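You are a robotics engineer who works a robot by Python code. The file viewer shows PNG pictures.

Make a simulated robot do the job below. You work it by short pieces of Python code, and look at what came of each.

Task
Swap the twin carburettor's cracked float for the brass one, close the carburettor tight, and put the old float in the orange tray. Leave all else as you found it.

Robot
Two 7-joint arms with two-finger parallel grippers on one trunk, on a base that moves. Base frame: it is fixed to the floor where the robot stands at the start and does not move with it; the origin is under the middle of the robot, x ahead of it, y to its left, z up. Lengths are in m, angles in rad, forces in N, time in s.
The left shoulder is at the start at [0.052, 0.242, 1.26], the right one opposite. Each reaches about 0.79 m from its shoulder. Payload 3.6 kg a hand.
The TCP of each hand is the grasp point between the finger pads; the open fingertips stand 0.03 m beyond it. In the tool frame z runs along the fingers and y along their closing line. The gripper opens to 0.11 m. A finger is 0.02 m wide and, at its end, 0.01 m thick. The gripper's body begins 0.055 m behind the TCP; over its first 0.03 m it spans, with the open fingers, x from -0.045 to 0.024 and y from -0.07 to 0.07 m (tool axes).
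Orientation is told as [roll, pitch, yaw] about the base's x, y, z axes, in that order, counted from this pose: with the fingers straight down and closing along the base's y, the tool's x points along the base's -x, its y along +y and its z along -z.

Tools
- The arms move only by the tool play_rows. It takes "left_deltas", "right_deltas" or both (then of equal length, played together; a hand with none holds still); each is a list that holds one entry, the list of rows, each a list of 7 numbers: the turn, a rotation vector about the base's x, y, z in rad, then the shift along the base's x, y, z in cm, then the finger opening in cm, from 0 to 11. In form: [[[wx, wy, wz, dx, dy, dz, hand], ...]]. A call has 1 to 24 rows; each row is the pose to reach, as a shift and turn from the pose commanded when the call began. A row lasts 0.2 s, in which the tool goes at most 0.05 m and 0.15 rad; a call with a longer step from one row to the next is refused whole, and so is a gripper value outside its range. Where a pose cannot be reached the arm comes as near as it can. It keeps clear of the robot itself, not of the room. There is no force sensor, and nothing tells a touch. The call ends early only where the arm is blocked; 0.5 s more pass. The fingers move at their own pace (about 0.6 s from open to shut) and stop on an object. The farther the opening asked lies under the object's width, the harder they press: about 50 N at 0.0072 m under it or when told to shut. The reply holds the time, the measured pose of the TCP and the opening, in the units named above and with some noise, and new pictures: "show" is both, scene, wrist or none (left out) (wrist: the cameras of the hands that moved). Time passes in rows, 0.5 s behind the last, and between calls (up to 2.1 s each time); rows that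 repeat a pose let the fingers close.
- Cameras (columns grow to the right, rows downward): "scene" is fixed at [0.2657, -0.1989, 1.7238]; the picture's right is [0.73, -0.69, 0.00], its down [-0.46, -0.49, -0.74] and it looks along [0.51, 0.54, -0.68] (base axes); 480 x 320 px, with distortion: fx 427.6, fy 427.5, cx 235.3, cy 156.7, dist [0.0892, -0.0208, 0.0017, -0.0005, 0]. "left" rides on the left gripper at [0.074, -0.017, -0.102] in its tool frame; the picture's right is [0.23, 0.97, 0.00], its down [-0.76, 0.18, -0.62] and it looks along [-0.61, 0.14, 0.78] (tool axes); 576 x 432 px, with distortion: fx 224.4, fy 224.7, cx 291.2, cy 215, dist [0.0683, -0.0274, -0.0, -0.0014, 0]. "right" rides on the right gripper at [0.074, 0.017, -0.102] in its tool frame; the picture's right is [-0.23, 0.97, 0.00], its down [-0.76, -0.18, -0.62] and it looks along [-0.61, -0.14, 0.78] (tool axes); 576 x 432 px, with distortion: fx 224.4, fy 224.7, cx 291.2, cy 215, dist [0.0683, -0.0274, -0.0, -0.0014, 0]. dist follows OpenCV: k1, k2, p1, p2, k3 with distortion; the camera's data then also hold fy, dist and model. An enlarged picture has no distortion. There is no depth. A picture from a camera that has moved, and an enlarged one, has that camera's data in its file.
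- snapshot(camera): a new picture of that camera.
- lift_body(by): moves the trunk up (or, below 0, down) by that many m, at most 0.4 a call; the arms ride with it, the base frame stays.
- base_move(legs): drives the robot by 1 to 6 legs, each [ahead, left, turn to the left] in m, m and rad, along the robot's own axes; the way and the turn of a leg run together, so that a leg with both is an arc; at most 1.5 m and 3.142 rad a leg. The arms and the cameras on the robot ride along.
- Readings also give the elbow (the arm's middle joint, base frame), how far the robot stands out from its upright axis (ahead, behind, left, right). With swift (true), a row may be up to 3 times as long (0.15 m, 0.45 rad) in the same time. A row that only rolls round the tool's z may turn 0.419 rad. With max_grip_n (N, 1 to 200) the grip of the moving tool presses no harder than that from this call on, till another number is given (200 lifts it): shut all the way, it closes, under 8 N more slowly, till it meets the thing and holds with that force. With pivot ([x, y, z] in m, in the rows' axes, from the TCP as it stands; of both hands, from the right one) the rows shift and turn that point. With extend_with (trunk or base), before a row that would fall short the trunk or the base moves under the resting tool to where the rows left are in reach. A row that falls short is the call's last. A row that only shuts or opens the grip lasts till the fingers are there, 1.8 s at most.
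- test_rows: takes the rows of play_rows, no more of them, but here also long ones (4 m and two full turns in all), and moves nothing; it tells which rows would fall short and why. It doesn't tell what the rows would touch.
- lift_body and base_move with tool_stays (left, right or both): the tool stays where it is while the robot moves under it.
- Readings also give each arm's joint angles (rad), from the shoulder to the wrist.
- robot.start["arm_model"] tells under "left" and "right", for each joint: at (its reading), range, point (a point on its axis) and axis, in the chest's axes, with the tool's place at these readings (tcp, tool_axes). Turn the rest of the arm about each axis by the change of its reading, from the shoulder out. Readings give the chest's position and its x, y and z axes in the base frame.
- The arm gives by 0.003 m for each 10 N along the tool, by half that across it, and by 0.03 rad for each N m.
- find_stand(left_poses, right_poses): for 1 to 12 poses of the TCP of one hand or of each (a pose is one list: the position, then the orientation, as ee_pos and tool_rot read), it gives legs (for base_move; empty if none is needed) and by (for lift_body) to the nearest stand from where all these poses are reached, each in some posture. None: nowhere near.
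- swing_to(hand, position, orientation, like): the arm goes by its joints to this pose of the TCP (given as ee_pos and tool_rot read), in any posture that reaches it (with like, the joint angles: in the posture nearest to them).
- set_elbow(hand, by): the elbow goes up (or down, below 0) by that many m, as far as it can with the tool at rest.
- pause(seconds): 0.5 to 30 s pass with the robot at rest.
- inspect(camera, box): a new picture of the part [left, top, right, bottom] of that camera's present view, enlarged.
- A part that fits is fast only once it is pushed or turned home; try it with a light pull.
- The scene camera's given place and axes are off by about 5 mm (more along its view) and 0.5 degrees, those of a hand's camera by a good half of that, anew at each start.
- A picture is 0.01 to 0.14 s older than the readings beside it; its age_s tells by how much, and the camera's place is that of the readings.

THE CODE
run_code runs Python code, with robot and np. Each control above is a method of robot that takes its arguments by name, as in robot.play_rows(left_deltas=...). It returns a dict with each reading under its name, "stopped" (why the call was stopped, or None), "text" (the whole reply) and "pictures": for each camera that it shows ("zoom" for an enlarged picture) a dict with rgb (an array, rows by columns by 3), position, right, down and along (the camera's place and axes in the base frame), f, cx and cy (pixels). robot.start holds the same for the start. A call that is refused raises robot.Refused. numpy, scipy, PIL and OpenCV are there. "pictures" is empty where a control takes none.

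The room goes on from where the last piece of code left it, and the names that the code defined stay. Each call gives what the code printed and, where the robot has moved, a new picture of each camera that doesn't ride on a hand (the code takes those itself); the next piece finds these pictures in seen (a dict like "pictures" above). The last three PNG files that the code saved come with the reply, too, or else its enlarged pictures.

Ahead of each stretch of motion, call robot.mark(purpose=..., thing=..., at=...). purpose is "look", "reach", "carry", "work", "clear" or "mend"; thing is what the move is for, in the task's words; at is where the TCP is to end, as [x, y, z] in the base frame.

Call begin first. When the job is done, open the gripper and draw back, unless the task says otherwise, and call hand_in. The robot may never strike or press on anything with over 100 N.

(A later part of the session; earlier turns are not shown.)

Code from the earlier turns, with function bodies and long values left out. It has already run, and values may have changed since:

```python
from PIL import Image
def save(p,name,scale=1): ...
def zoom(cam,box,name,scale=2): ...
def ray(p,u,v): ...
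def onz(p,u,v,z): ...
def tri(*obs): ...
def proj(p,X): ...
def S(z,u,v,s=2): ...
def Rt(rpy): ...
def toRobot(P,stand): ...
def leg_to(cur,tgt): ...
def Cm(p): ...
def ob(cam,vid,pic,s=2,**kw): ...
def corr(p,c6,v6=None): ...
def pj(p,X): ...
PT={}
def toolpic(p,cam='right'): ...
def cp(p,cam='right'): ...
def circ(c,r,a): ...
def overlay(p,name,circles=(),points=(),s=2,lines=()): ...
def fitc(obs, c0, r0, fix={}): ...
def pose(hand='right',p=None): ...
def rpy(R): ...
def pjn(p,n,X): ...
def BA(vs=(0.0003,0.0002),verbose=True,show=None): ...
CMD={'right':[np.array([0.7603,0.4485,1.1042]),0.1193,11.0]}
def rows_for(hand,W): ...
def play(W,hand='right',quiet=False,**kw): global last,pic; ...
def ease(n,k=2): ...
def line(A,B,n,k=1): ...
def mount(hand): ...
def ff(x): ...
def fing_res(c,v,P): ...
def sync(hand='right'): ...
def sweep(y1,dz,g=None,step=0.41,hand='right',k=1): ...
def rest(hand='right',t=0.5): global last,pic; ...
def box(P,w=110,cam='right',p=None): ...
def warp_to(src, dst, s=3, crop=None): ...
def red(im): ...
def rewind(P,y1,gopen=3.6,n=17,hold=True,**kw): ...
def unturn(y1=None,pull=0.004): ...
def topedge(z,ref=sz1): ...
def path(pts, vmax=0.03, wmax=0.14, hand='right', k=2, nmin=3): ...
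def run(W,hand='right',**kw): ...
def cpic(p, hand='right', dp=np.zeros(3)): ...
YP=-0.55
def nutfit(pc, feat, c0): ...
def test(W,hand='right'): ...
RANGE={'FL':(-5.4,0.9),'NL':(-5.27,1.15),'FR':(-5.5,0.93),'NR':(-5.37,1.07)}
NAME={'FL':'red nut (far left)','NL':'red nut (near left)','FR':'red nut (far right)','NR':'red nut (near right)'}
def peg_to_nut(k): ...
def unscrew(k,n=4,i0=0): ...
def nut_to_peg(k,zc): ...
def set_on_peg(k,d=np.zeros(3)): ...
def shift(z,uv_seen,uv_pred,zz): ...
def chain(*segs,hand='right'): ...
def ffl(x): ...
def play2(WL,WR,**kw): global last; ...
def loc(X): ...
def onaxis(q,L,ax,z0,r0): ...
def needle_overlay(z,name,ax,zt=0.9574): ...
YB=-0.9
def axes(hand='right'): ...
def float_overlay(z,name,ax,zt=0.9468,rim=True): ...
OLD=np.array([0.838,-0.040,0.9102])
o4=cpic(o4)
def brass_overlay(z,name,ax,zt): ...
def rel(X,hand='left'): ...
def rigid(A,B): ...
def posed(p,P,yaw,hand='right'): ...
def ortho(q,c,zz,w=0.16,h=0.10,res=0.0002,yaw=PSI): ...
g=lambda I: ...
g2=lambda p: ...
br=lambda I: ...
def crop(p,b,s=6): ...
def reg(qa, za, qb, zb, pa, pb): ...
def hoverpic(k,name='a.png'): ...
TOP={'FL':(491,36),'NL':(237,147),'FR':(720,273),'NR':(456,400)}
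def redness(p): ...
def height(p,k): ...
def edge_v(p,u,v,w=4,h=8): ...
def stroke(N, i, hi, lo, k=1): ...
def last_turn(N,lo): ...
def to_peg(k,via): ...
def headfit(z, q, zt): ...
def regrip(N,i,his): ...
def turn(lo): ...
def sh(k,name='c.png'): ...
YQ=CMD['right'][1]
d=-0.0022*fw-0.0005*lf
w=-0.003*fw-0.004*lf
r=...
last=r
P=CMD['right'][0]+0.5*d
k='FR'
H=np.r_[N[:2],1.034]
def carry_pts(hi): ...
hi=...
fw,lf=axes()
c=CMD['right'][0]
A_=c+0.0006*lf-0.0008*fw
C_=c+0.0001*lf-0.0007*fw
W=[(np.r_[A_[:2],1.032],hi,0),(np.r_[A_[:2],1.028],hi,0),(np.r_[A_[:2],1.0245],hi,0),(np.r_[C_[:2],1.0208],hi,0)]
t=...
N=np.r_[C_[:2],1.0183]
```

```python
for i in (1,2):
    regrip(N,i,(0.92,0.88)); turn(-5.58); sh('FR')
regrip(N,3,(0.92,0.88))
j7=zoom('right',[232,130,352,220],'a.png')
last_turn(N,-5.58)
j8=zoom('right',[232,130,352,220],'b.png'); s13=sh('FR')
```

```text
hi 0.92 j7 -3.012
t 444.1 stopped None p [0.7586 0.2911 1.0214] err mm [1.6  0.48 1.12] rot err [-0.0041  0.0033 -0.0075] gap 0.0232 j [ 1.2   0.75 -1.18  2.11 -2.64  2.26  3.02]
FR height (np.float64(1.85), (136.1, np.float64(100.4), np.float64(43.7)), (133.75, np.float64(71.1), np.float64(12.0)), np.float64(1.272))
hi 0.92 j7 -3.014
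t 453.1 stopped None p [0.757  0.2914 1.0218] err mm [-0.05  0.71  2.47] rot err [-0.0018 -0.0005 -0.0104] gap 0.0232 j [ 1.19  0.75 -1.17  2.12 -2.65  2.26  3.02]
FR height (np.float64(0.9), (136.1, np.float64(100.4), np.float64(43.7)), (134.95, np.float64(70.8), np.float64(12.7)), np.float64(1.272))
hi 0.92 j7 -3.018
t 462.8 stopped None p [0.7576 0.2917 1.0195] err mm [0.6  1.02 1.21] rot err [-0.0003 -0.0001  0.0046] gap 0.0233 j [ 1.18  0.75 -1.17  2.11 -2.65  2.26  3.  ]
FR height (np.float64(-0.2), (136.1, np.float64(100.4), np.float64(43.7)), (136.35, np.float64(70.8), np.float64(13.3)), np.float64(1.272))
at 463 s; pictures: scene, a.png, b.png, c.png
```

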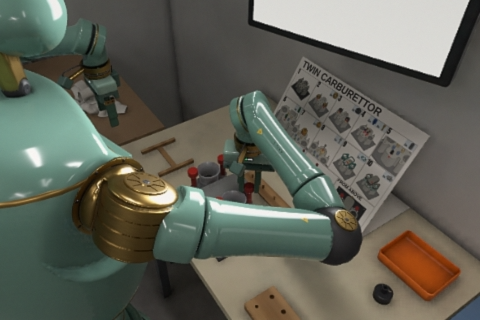

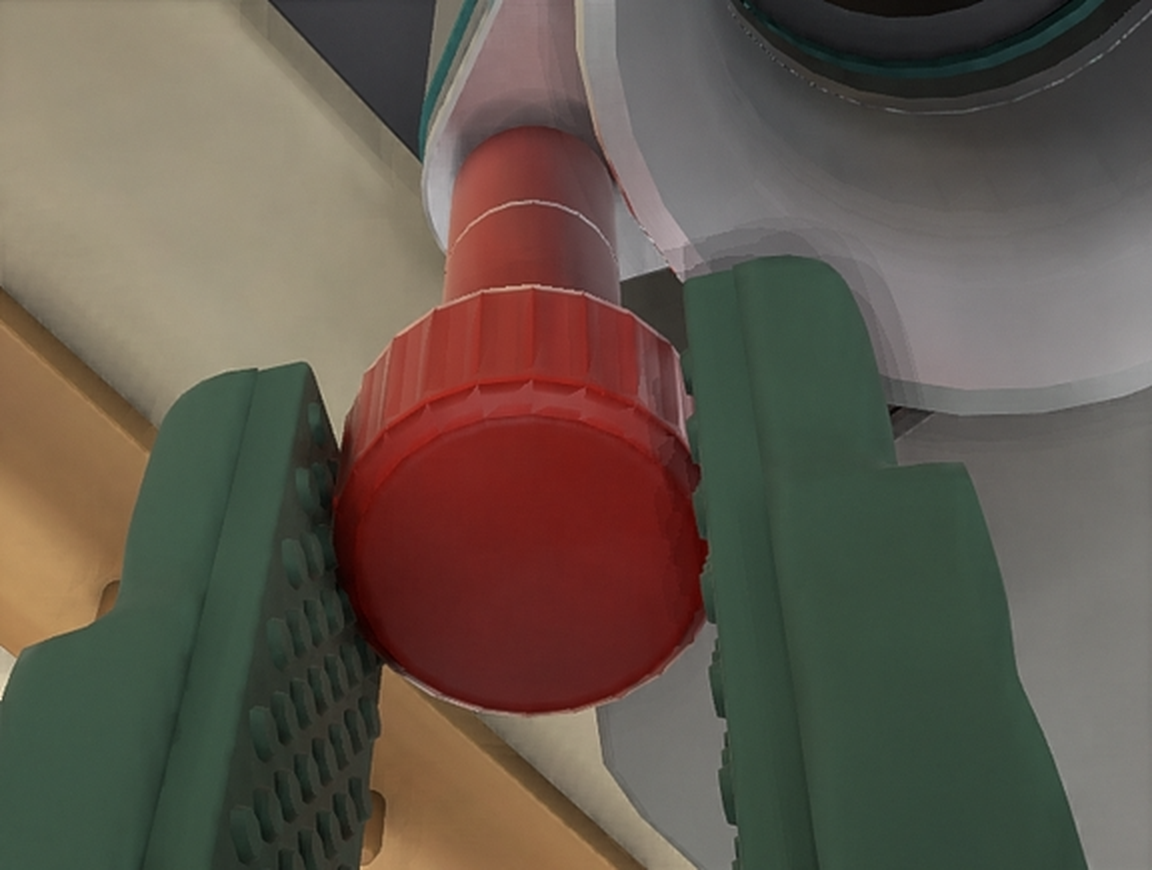

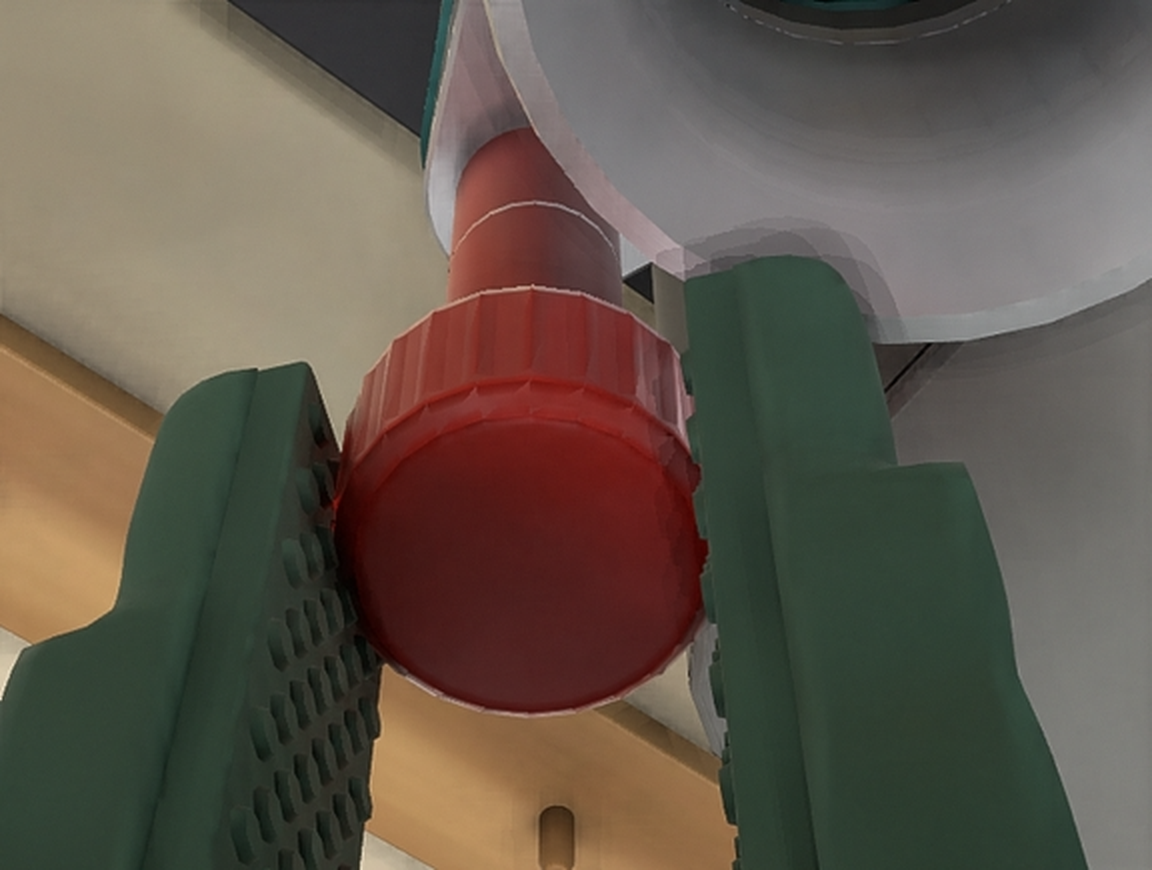

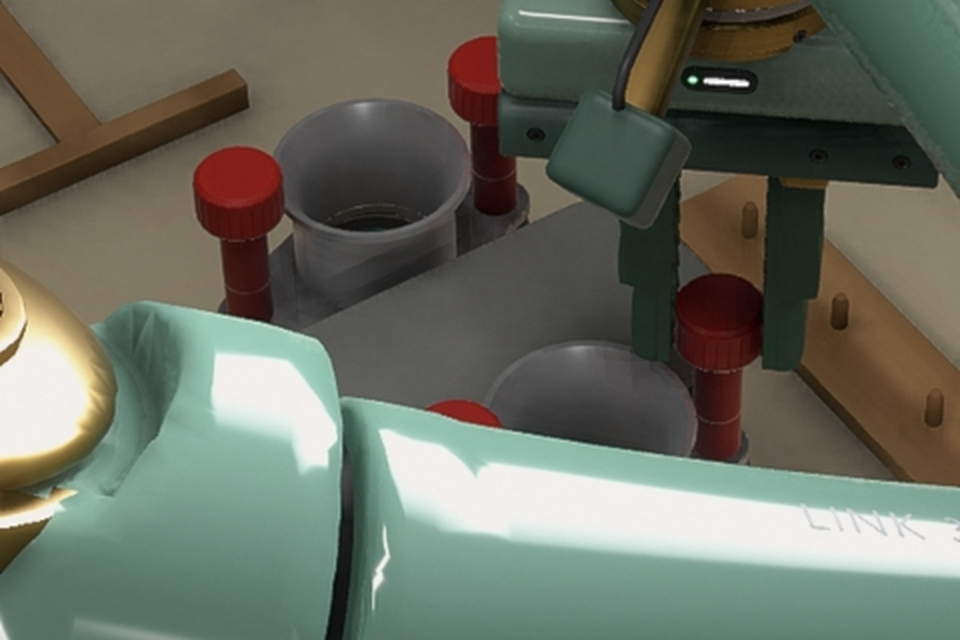

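```python
p,y,_=CMD['right']; y1=-5.68
W=[(p,(y+y1)/2,0),(p,y1,0)]; t=test(W); print(t); assert 'every row' in t
play(W)
j9=zoom('right',[232,130,352,220],'a.png'); s14=sh('FR','b.png')
Image.fromarray(np.vstack([br(crop(q,(160,130,350,225),5)) for q in (j8,j9)])).save('c.png')
```

```text
every row is in reach
t 463.6 stopped None p [0.7561 0.2906 1.019 ] err mm [-0.91 -0.03  0.71] rot err [-0.0005 -0.      0.0043] gap 0.0233 j [ 1.12  0.73 -1.09  2.12 -2.74  2.35  3.02]
FR height (np.float64(-0.2), (136.1, np.float64(100.4), np.float64(43.7)), (136.35, np.float64(72.3), np.float64(12.2)), np.float64(1.272))
at 464 s; pictures: scene, a.png, b.png, c.png
```

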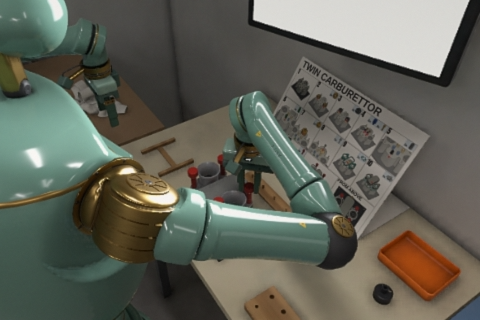

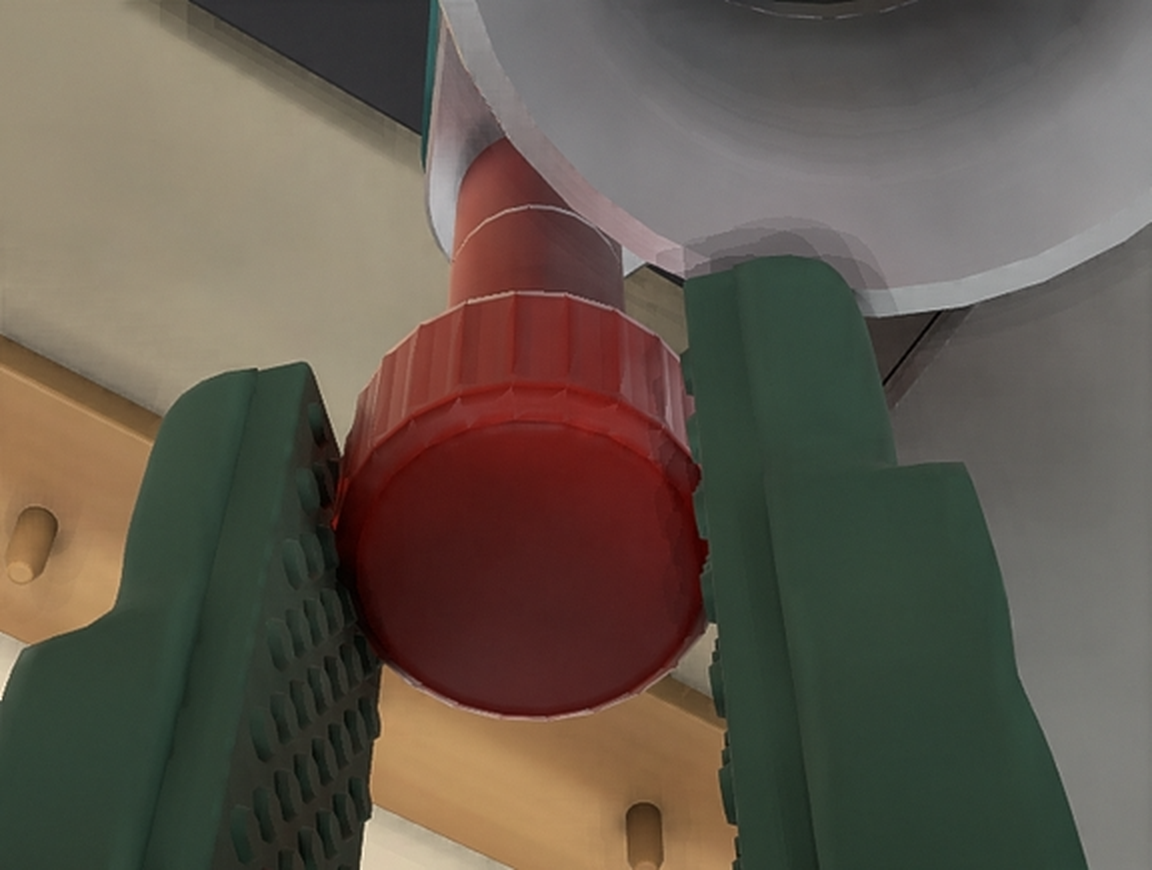

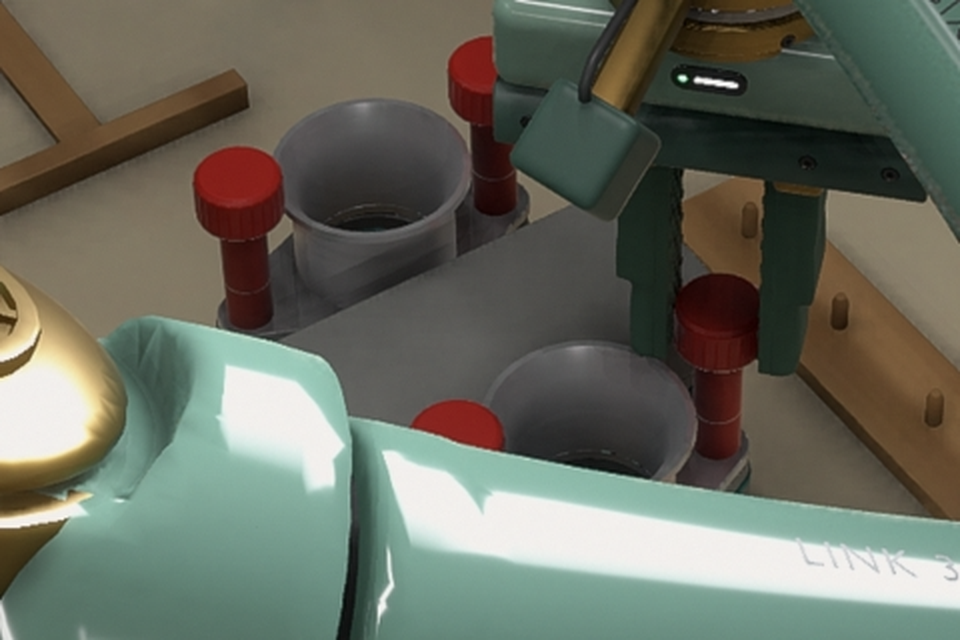

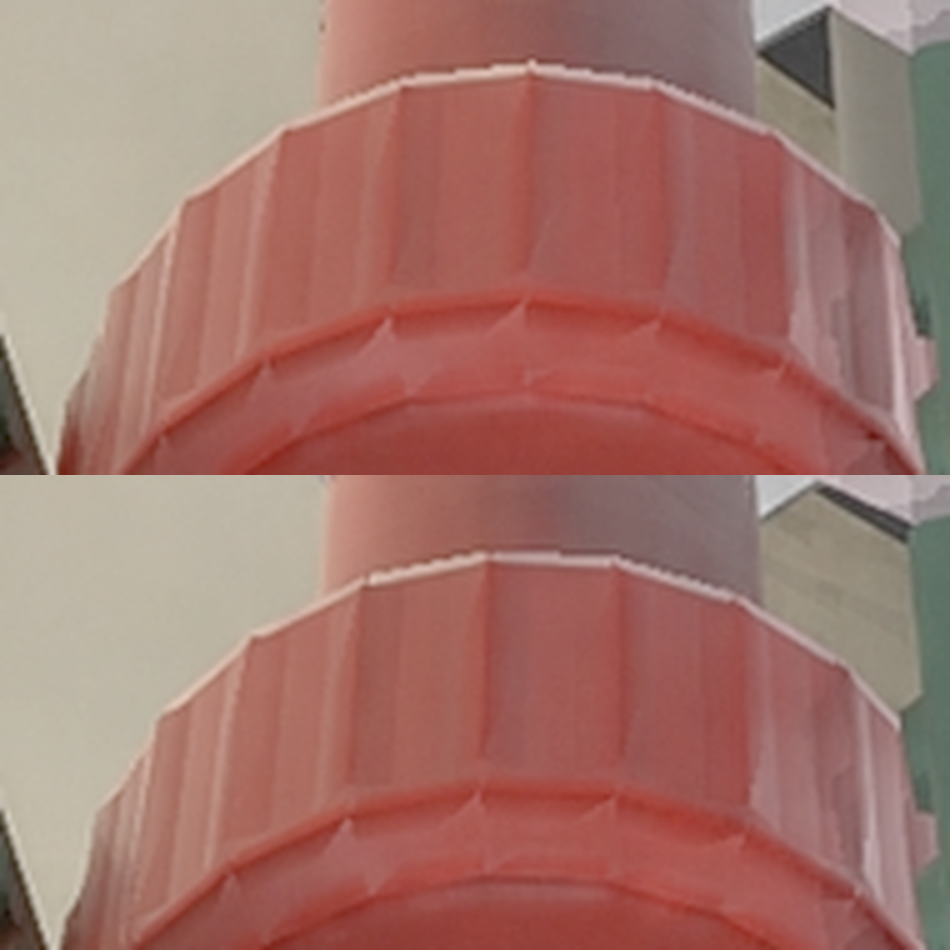

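```python
save(o4,'a.png',2); print(o4['f'],o4['cx'],o4['cy'],OLD,YB)
tz=zoom('scene',[360,220,480,320],'b.png')
print('NR',height(s14,'NR'),'NL',height(s14,'NL'))
for xy in ((0.935,-0.045),(0.945,-0.05),(0.955,-0.055)):
    for yw in (-0.9,-1.1,-1.3):
        W=[(np.array([0.80,0.2,1.05]),-3.0,2.4),(np.r_[OLD[:2],0.95],YB,2.4),(np.r_[OLD[:2],0.9102],YB,2.4),(np.r_[OLD[:2],0.955],YB,0),(np.r_[xy,0.955],yw,0),(np.r_[xy,0.912],yw,0)]
        print(xy,yw,test(W)[:160])
```

```text
1104.6 303.2 532.9 [ 0.838  -0.04    0.9102] -0.9
NR (np.float64(0.04), (199.55, np.float64(119.6), np.float64(45.5)), (199.5, np.float64(90.3), np.float64(33.9)), np.float64(1.272)) NL (np.float64(-0.08), (73.05, np.float64(128.9), np.float64(40.9)), (73.15, np.float64(90.7), np.float64(30.2)), np.float64(1.268))
(0.935, -0.045) -0.9 every row is in reach
(0.935, -0.045) -1.1 every row is in reach
(0.935, -0.045) -1.3 every row is in reach
(0.945, -0.05) -0.9 every row is in reach
(0.945, -0.05) -1.1 every row is in reach
(0.945, -0.05) -1.3 every row is in reach
(0.955, -0.055) -0.9 every row is in reach
(0.955, -0.055) -1.1 every row is in reach
(0.955, -0.055) -1.3 every row is in reach
at 464 s; pictures: scene, a.png, b.png
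```

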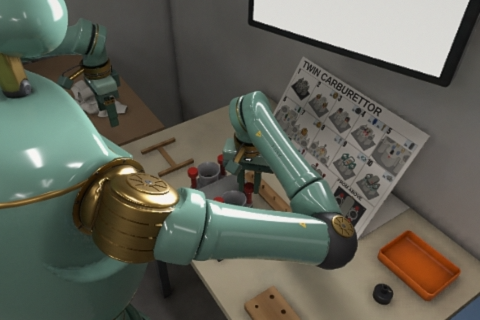

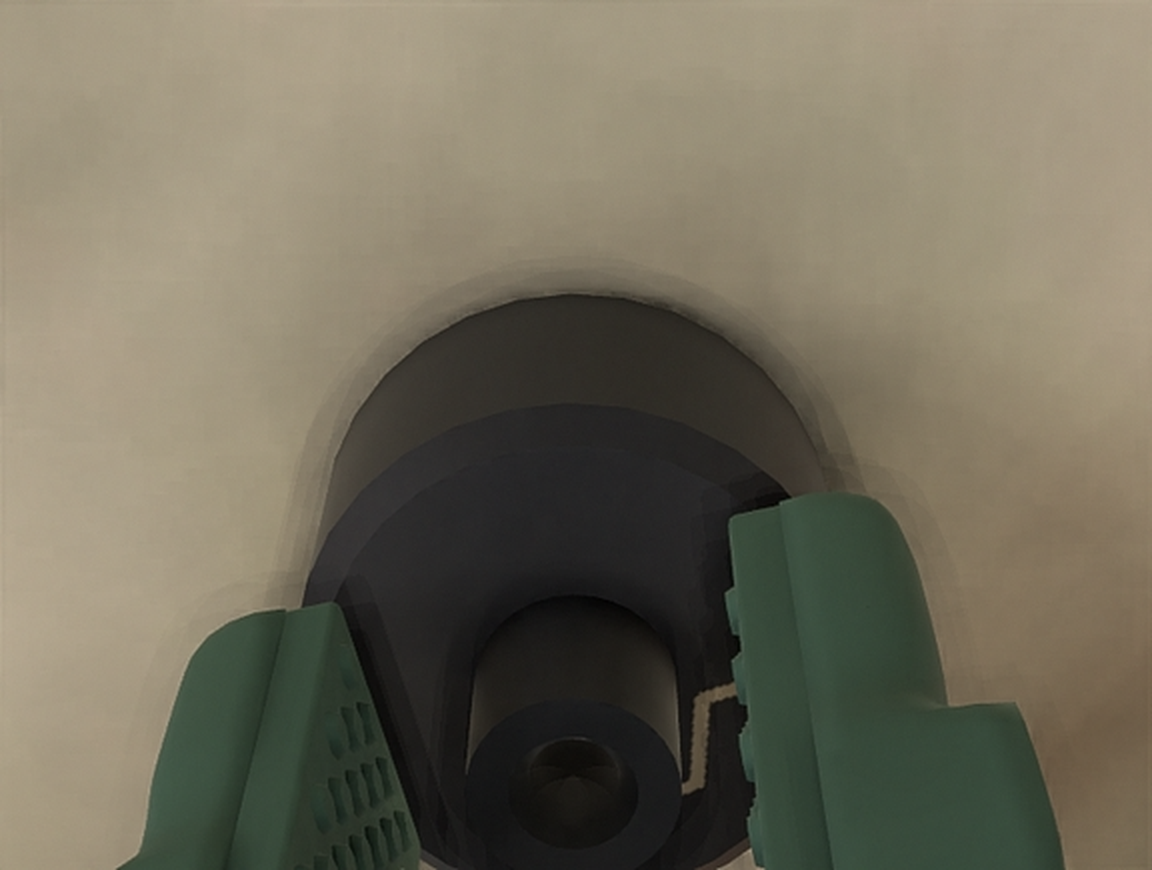

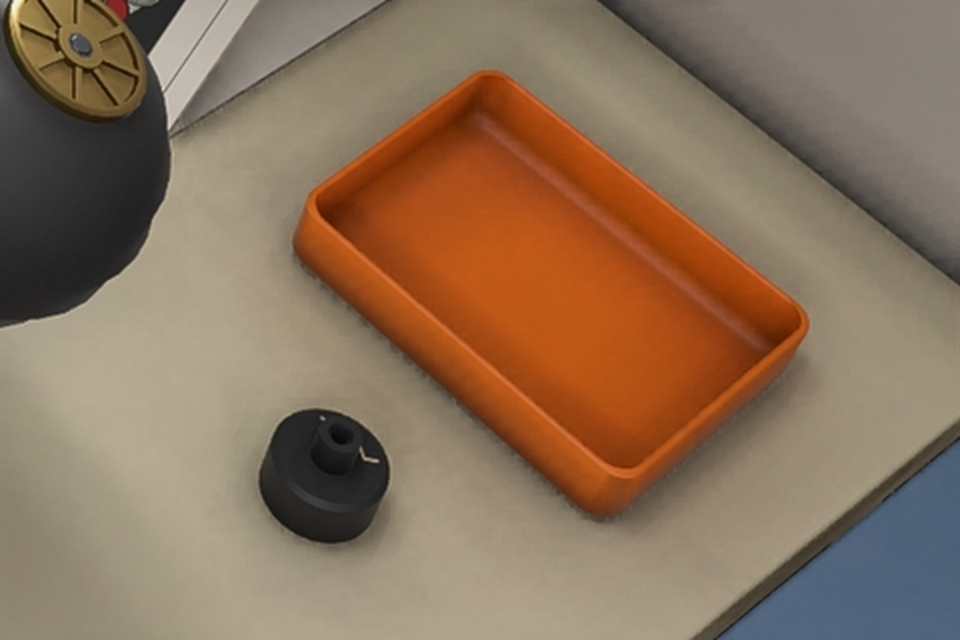

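```python
p,y,_=CMD['right']
robot.mark(purpose='clear',thing='tightened red nut',at=(p+[0,0,0.025]).tolist())
play([(p,y,3.8)],quiet=True)
G=OLD+0.0012*np.array([np.cos(YB),np.sin(YB),0]); G[2]=0.9102
robot.mark(purpose='reach',thing='cracked float',at=G.tolist())
pts=[(p+[0,0,0.024],y+0.5,3.8),(np.array([0.775,0.235,1.05]),y+1.6,3.6),(np.array([0.828,0.01,0.985]),YB-0.65,3.2),(G+[0,0.002,0.032],YB-0.05,3.0),(G+[0,0,0.015],YB,3.0),(G,YB,3.0)]
W=path(pts,vmax=0.035,wmax=0.38,k=1); t=test(W); print(len(W),t); assert 'every row' in t
run(W,swift=True); rest()
o5=zoom('right',[232,130,352,220],'a.png'); o5c=cpic(o5)
s15=zoom('scene',[180,150,262,225],'b.png')
for k in TOP: print(k,height(s15,k))
```

```text
15 every row is in reach
t 467.7 stopped None p [ 0.8387 -0.0411  0.9113] err mm [-0.09 -0.18  1.15] rot err [0.0007 0.0019 0.0034] gap 0.0305 j [ 1.37  1.28 -1.69  1.44 -1.99  1.37 -2.33]
t 468.2 p [ 0.8389 -0.0408  0.9087] err mm [ 0.11  0.18 -1.46] rot err [-0.0003  0.0008  0.0007] gap 0.0305
FL (np.float64(-0.04), (17.75, np.float64(148.0), np.float64(38.7)), (17.8, np.float64(129.6), np.float64(36.9)), np.float64(1.262))
NL (np.float64(-0.08), (73.05, np.float64(128.9), np.float64(40.9)), (73.15, np.float64(108.5), np.float64(37.9)), np.float64(1.268))
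FR (np.float64(-0.12), (136.1, np.float64(100.4), np.float64(43.7)), (136.25, np.float64(94.3), np.float64(40.7)), np.float64(1.272))
NR (np.float64(0.0), (199.55, np.float64(119.6), np.float64(45.5)), (199.55, np.float64(113.1), np.float64(44.3)), np.float64(1.272))
at 468 s; pictures: scene, a.png, b.png
```

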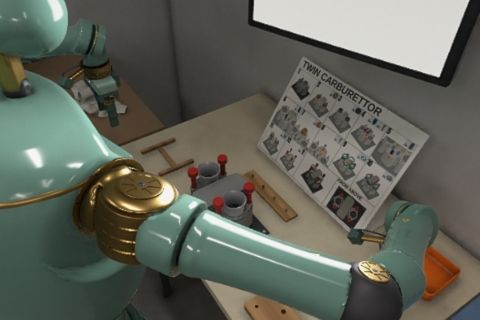

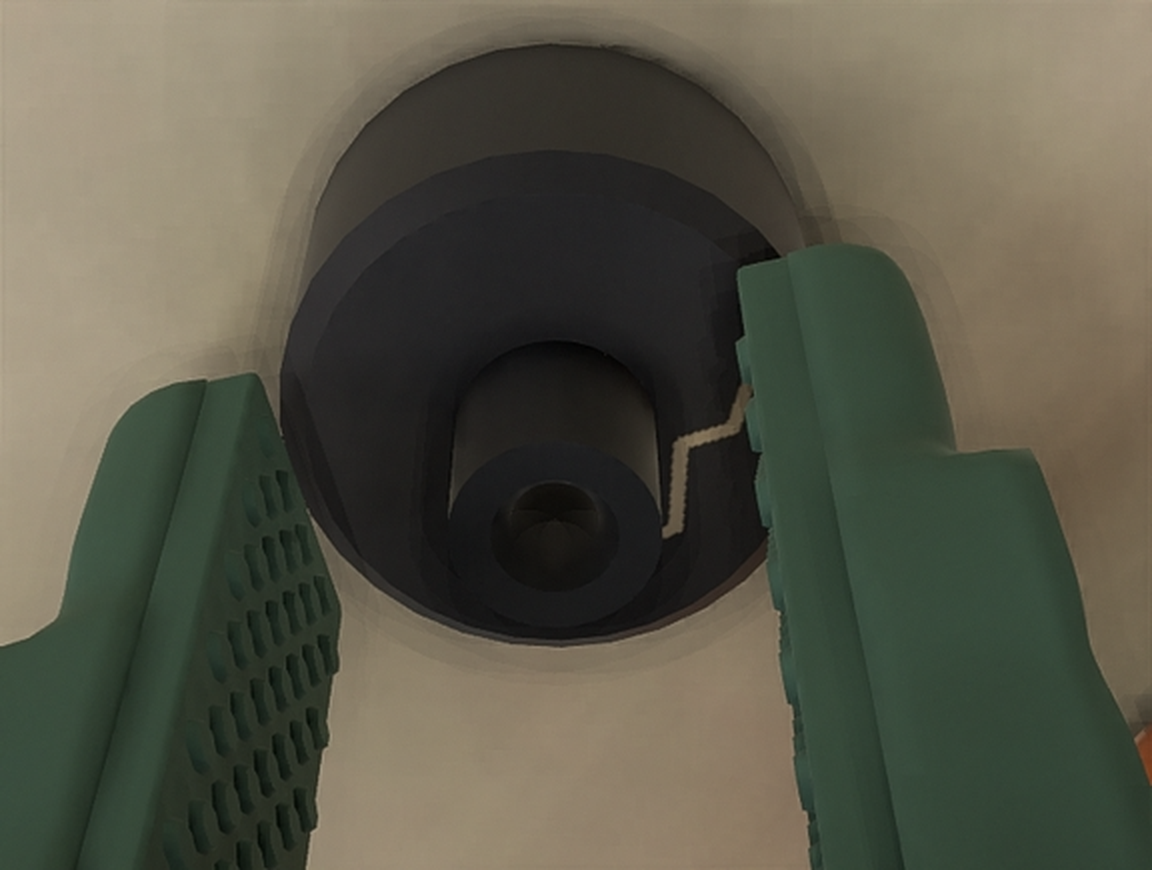

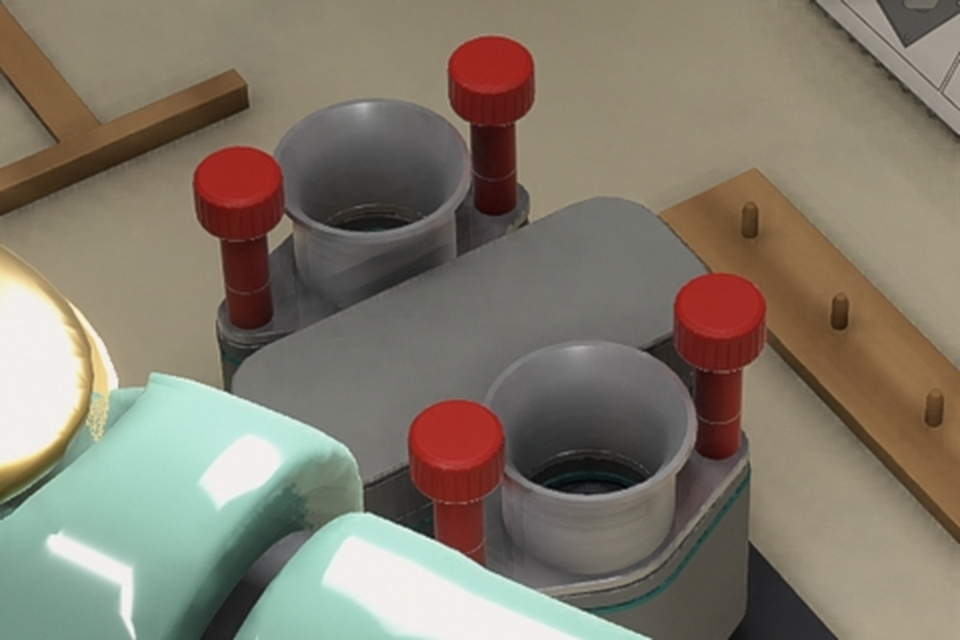

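```python
fw,lf=axes(); P=CMD['right'][0]+0.0014*lf+0.0004*fw
play([(P,YB,2.4),(P,YB,0)],max_grip_n=18)
o6=zoom('right',[232,130,352,220],'a.png')
gap=last['right_finger_gap']; assert 0.009<gap<0.016
T=np.array([0.953,-0.053,0.9120])
robot.mark(purpose='carry',thing='cracked float',at=T.tolist())
W=path([(P+[0.001,0,0.022],YB,0),(P+[0.028,-0.003,0.043],YB,0),(T+[-0.028,0.003,0.041],YB,0),(T+[-0.002,0,0.018],YB,0),(T+[0,0,0.006],YB,0),(T,YB,0)],vmax=0.018)
t=test(W); print(len(W),t); assert 'every row' in t
run(W)
o7=zoom('right',[140,40,440,265],'b.png')
o8=zoom('right',[232,130,352,220],'c.png')
```

```text
t 470.1 stopped None p [ 0.8403 -0.0393  0.9109] err mm [0.26 1.11 0.65] rot err [-0.003   0.0027  0.0011] gap 0.0132 j [ 1.37  1.27 -1.69  1.43 -1.99  1.38 -2.34]
11 every row is in reach
t 472.7 stopped None p [ 0.953  -0.0527  0.9142] err mm [-0.03  0.33  2.22] rot err [-0.0003 -0.0016  0.0002] gap 0.0132 j [ 1.38  0.8  -1.63  0.56 -1.89  1.5  -2.81]
at 473 s; pictures: scene, a.png, b.png, c.png
```

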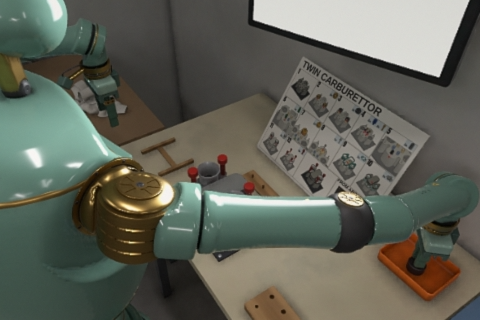

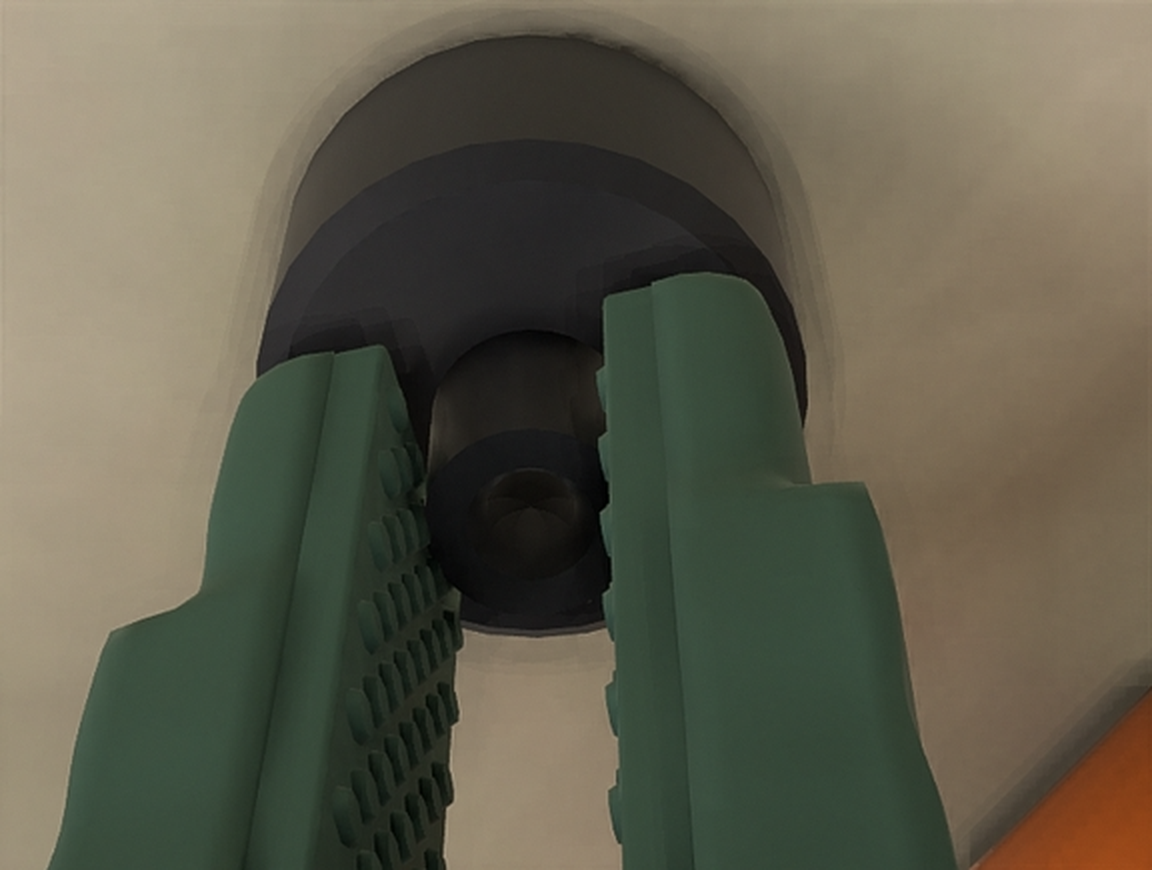

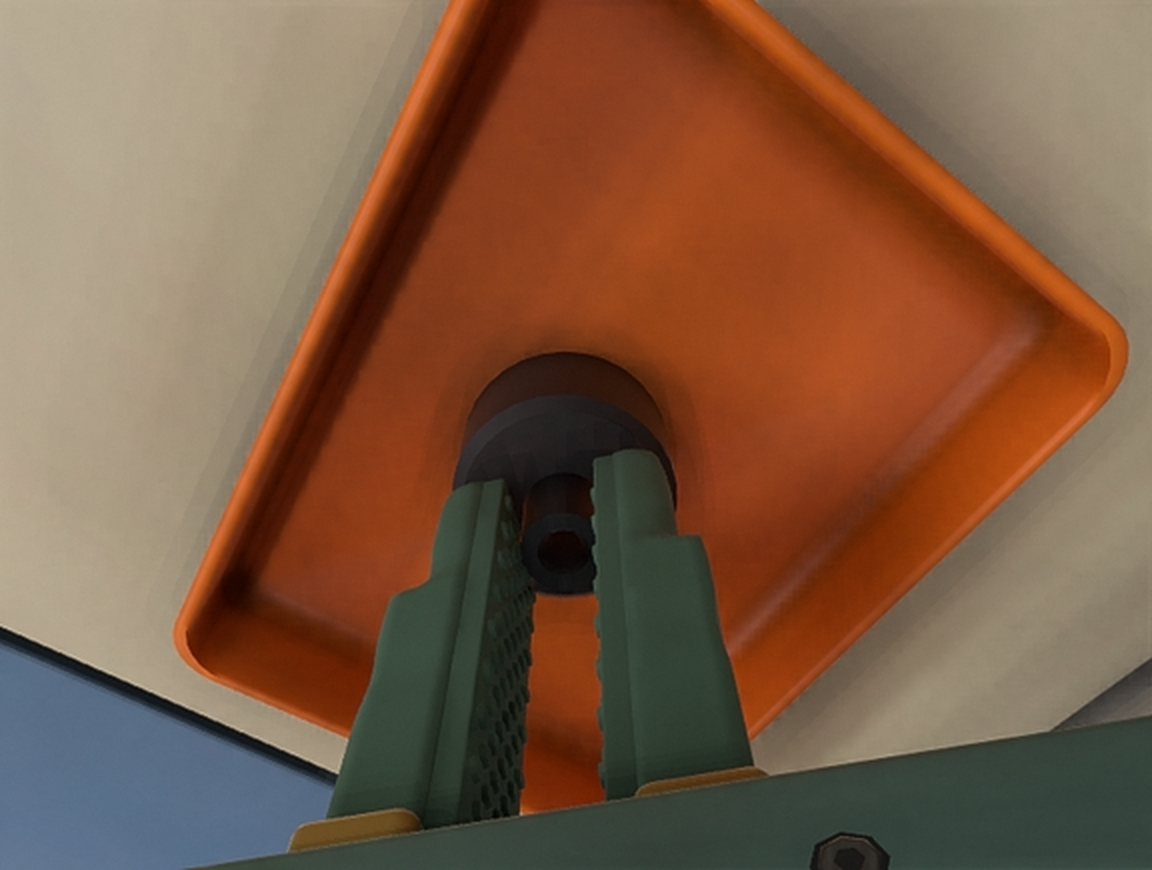

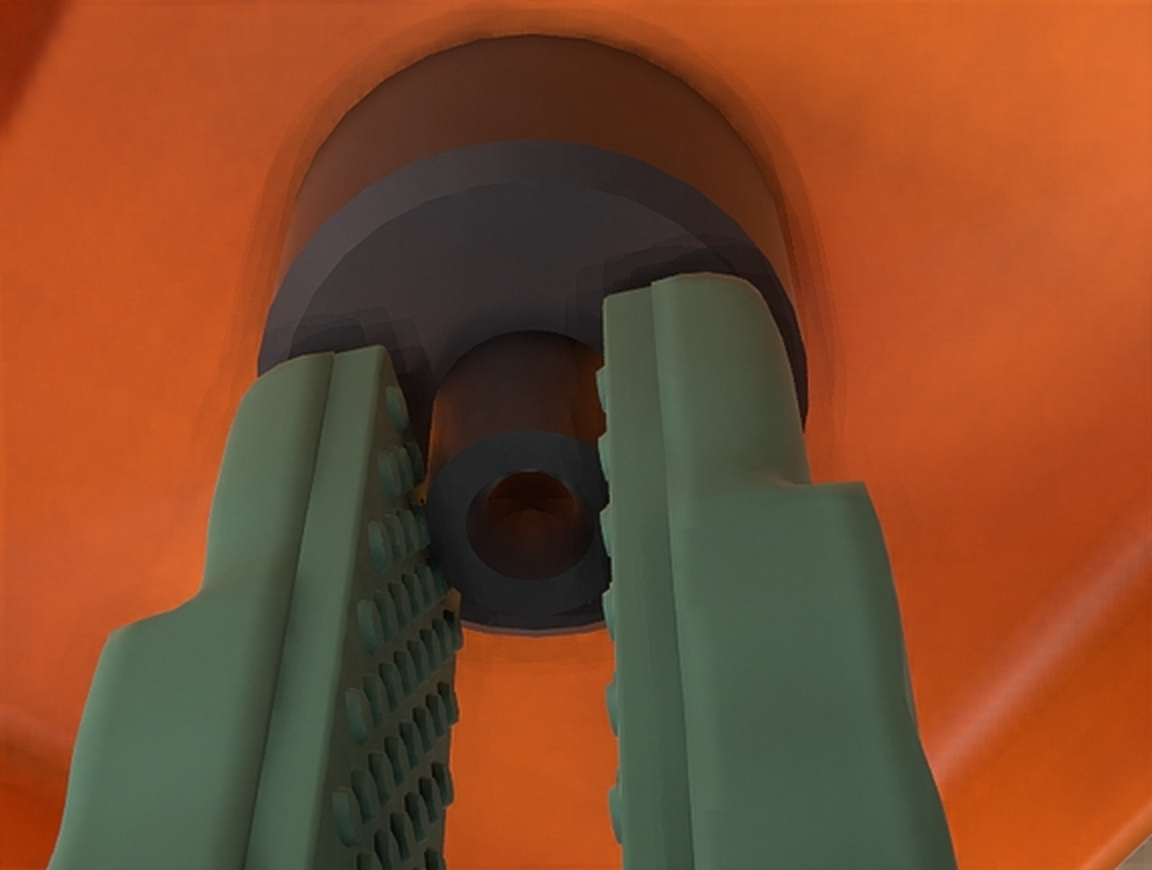

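```python
p,y,_=CMD['right']; E=np.array([0.80,-0.03,1.04])
robot.mark(purpose='clear',thing='cracked float',at=E.tolist())
W0=[(p,y,3.4)]
sv=CMD['right']; CMD['right']=list(W0[-1])
W1=path([(p+[0,0,0.028],y,3.6),(p+[-0.03,0.004,0.075],y,5.0),(E,y,7.0)],vmax=0.03)
CMD['right']=sv
t=test(W0+W1); print(len(W1),t); assert 'every row' in t
run(W0+W1)
f1=robot.snapshot(camera='right')['pictures']['right']; save(f1,'a.png',2)
f2=zoom('scene',[180,150,262,225],'b.png')
for k in TOP: print(k,height(f2,k))
f3=robot.snapshot(camera='scene')['pictures']['scene']; save(f3,'c.png',2)
```

```text
9 every row is in reach
t 475.4 stopped None p [ 0.8007 -0.0296  1.0402] err mm [0.73 0.42 0.21] rot err [ 0.0026 -0.0008 -0.0016] gap 0.07 j [ 1.69  1.48 -1.67  1.77 -2.15  1.8  -2.4 ]
FL (np.float64(-0.04), (17.75, np.float64(148.0), np.float64(38.7)), (17.8, np.float64(130.0), np.float64(38.0)), np.float64(1.262))
NL (np.float64(-0.04), (73.05, np.float64(128.9), np.float64(40.9)), (73.1, np.float64(110.4), np.float64(38.9)), np.float64(1.268))
FR (np.float64(-0.16), (136.1, np.float64(100.4), np.float64(43.7)), (136.3, np.float64(95.3), np.float64(41.5)), np.float64(1.272))
NR (np.float64(0.0), (199.55, np.float64(119.6), np.float64(45.5)), (199.55, np.float64(114.3), np.float64(44.3)), np.float64(1.272))
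at 475 s; pictures: scene, a.png, b.png, c.png
```

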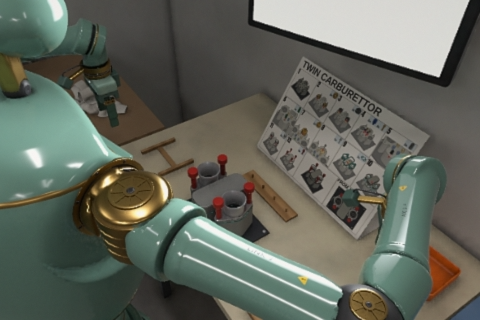

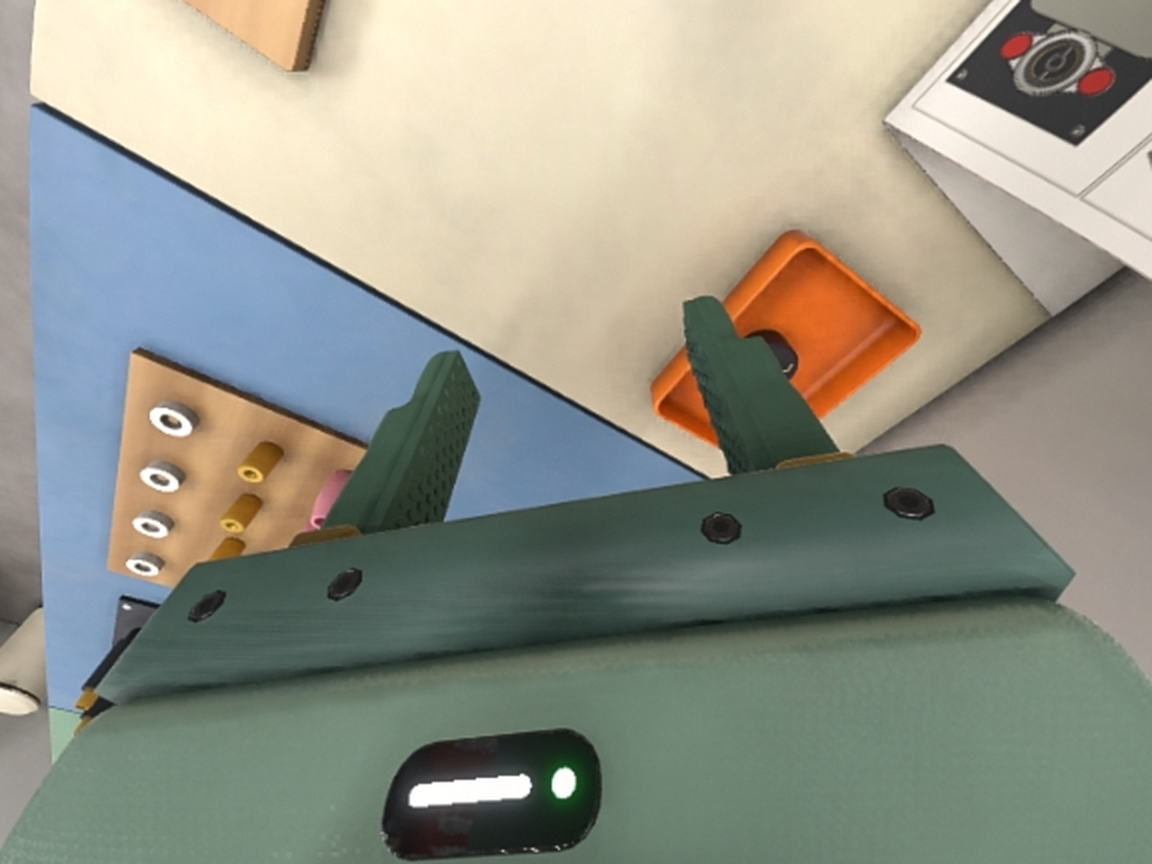

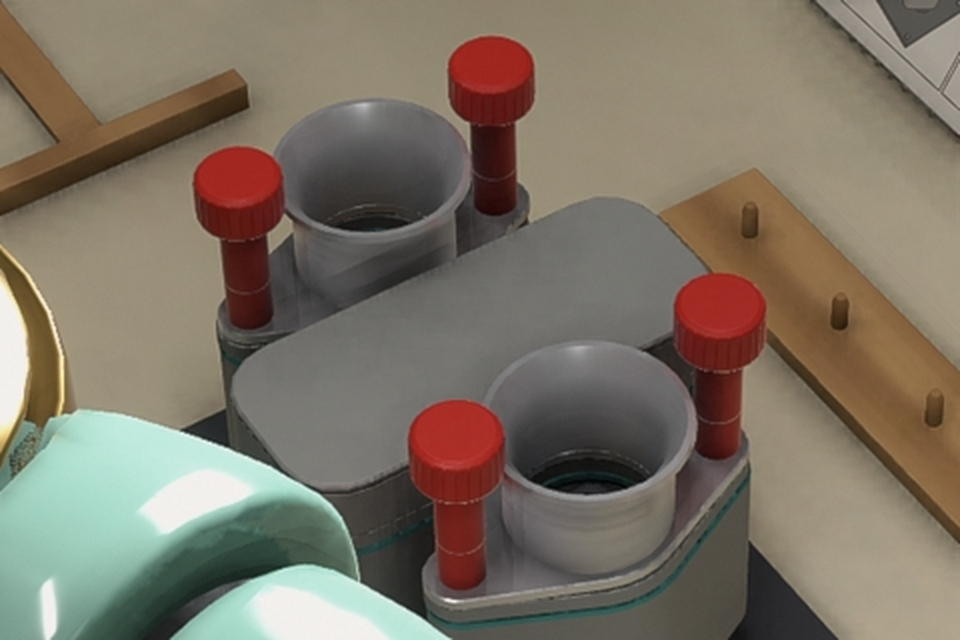

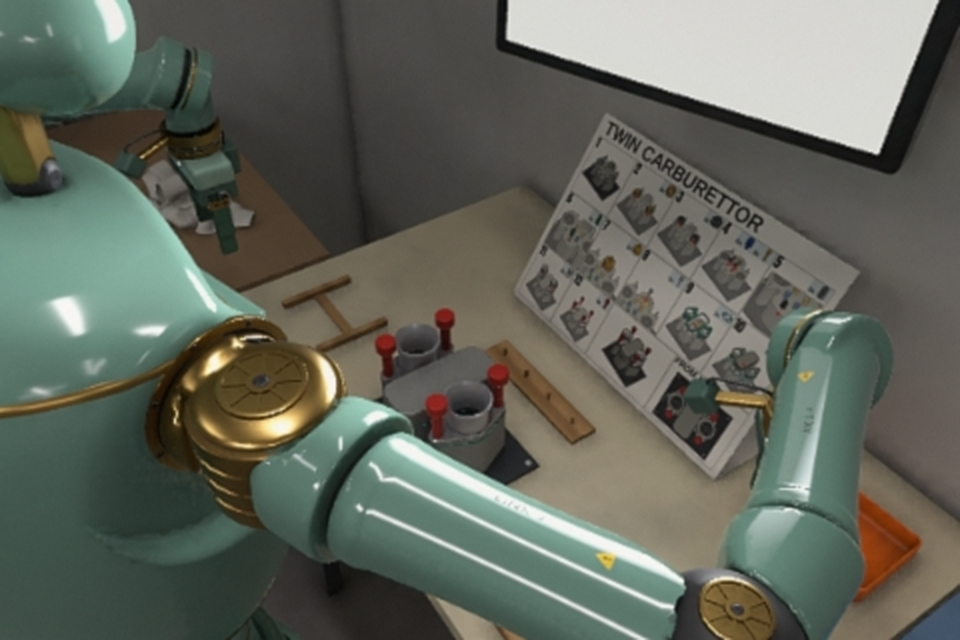

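```python
zoom('right',[315,105,475,225],'a.png')
st=robot.start['pictures']['scene']
Image.fromarray(np.vstack([np.asarray(st['rgb']).astype(np.uint8),np.asarray(f3['rgb']).astype(np.uint8)])).resize((960,1280),Image.LANCZOS).save('b.png')
print(last['left_finger_gap'] if 'left_finger_gap' in last else None,last['right_finger_gap'])
```

```text
0.0717 0.07
at 475 s; pictures: a.png, b.png
```

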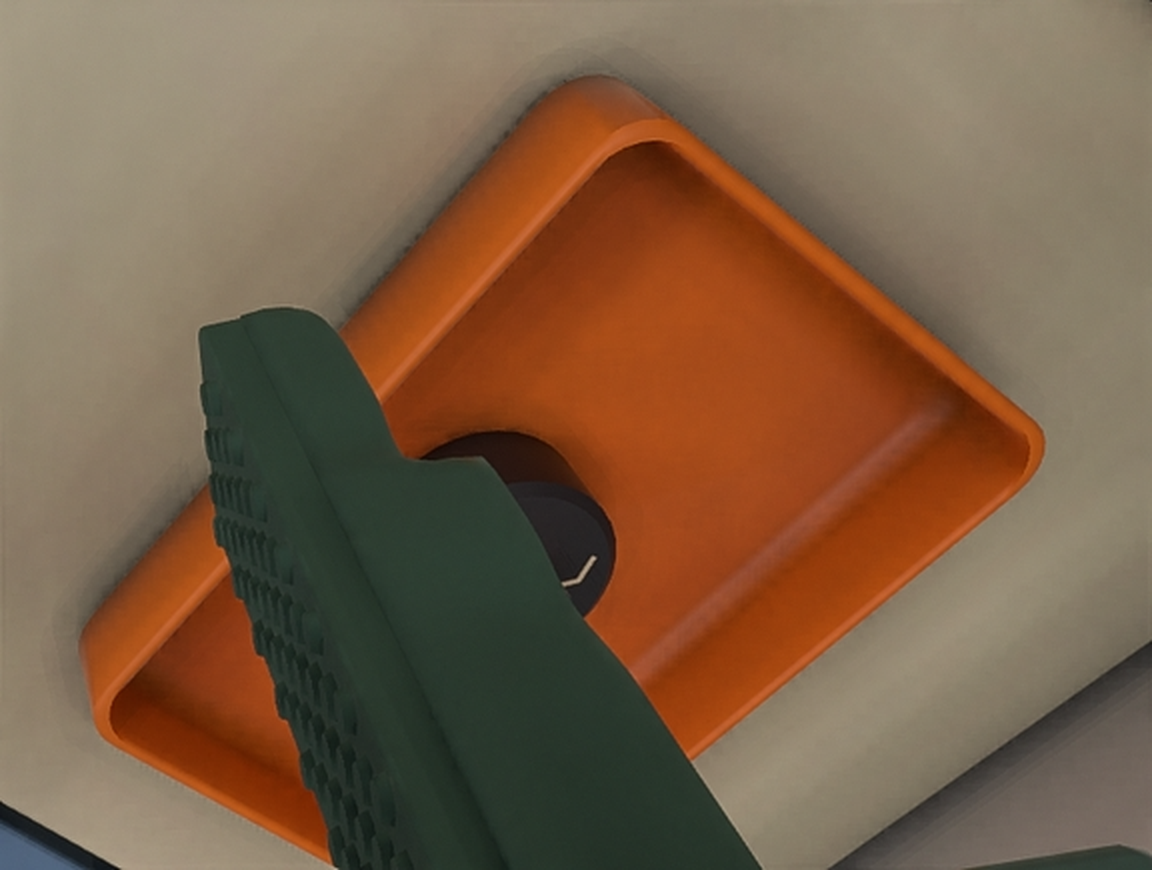

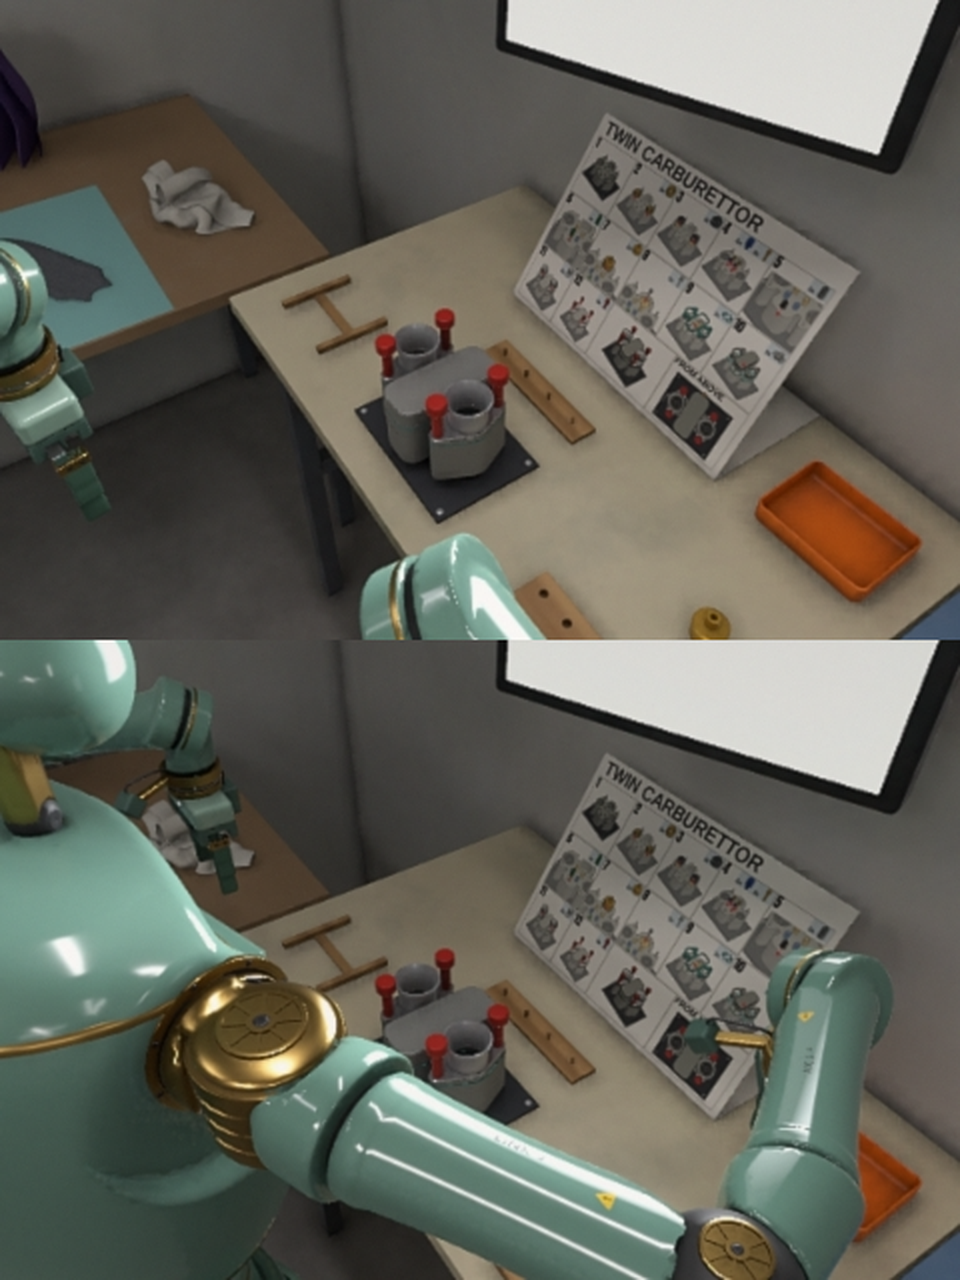

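Request:
hand_in()

```text
Handed in.
```

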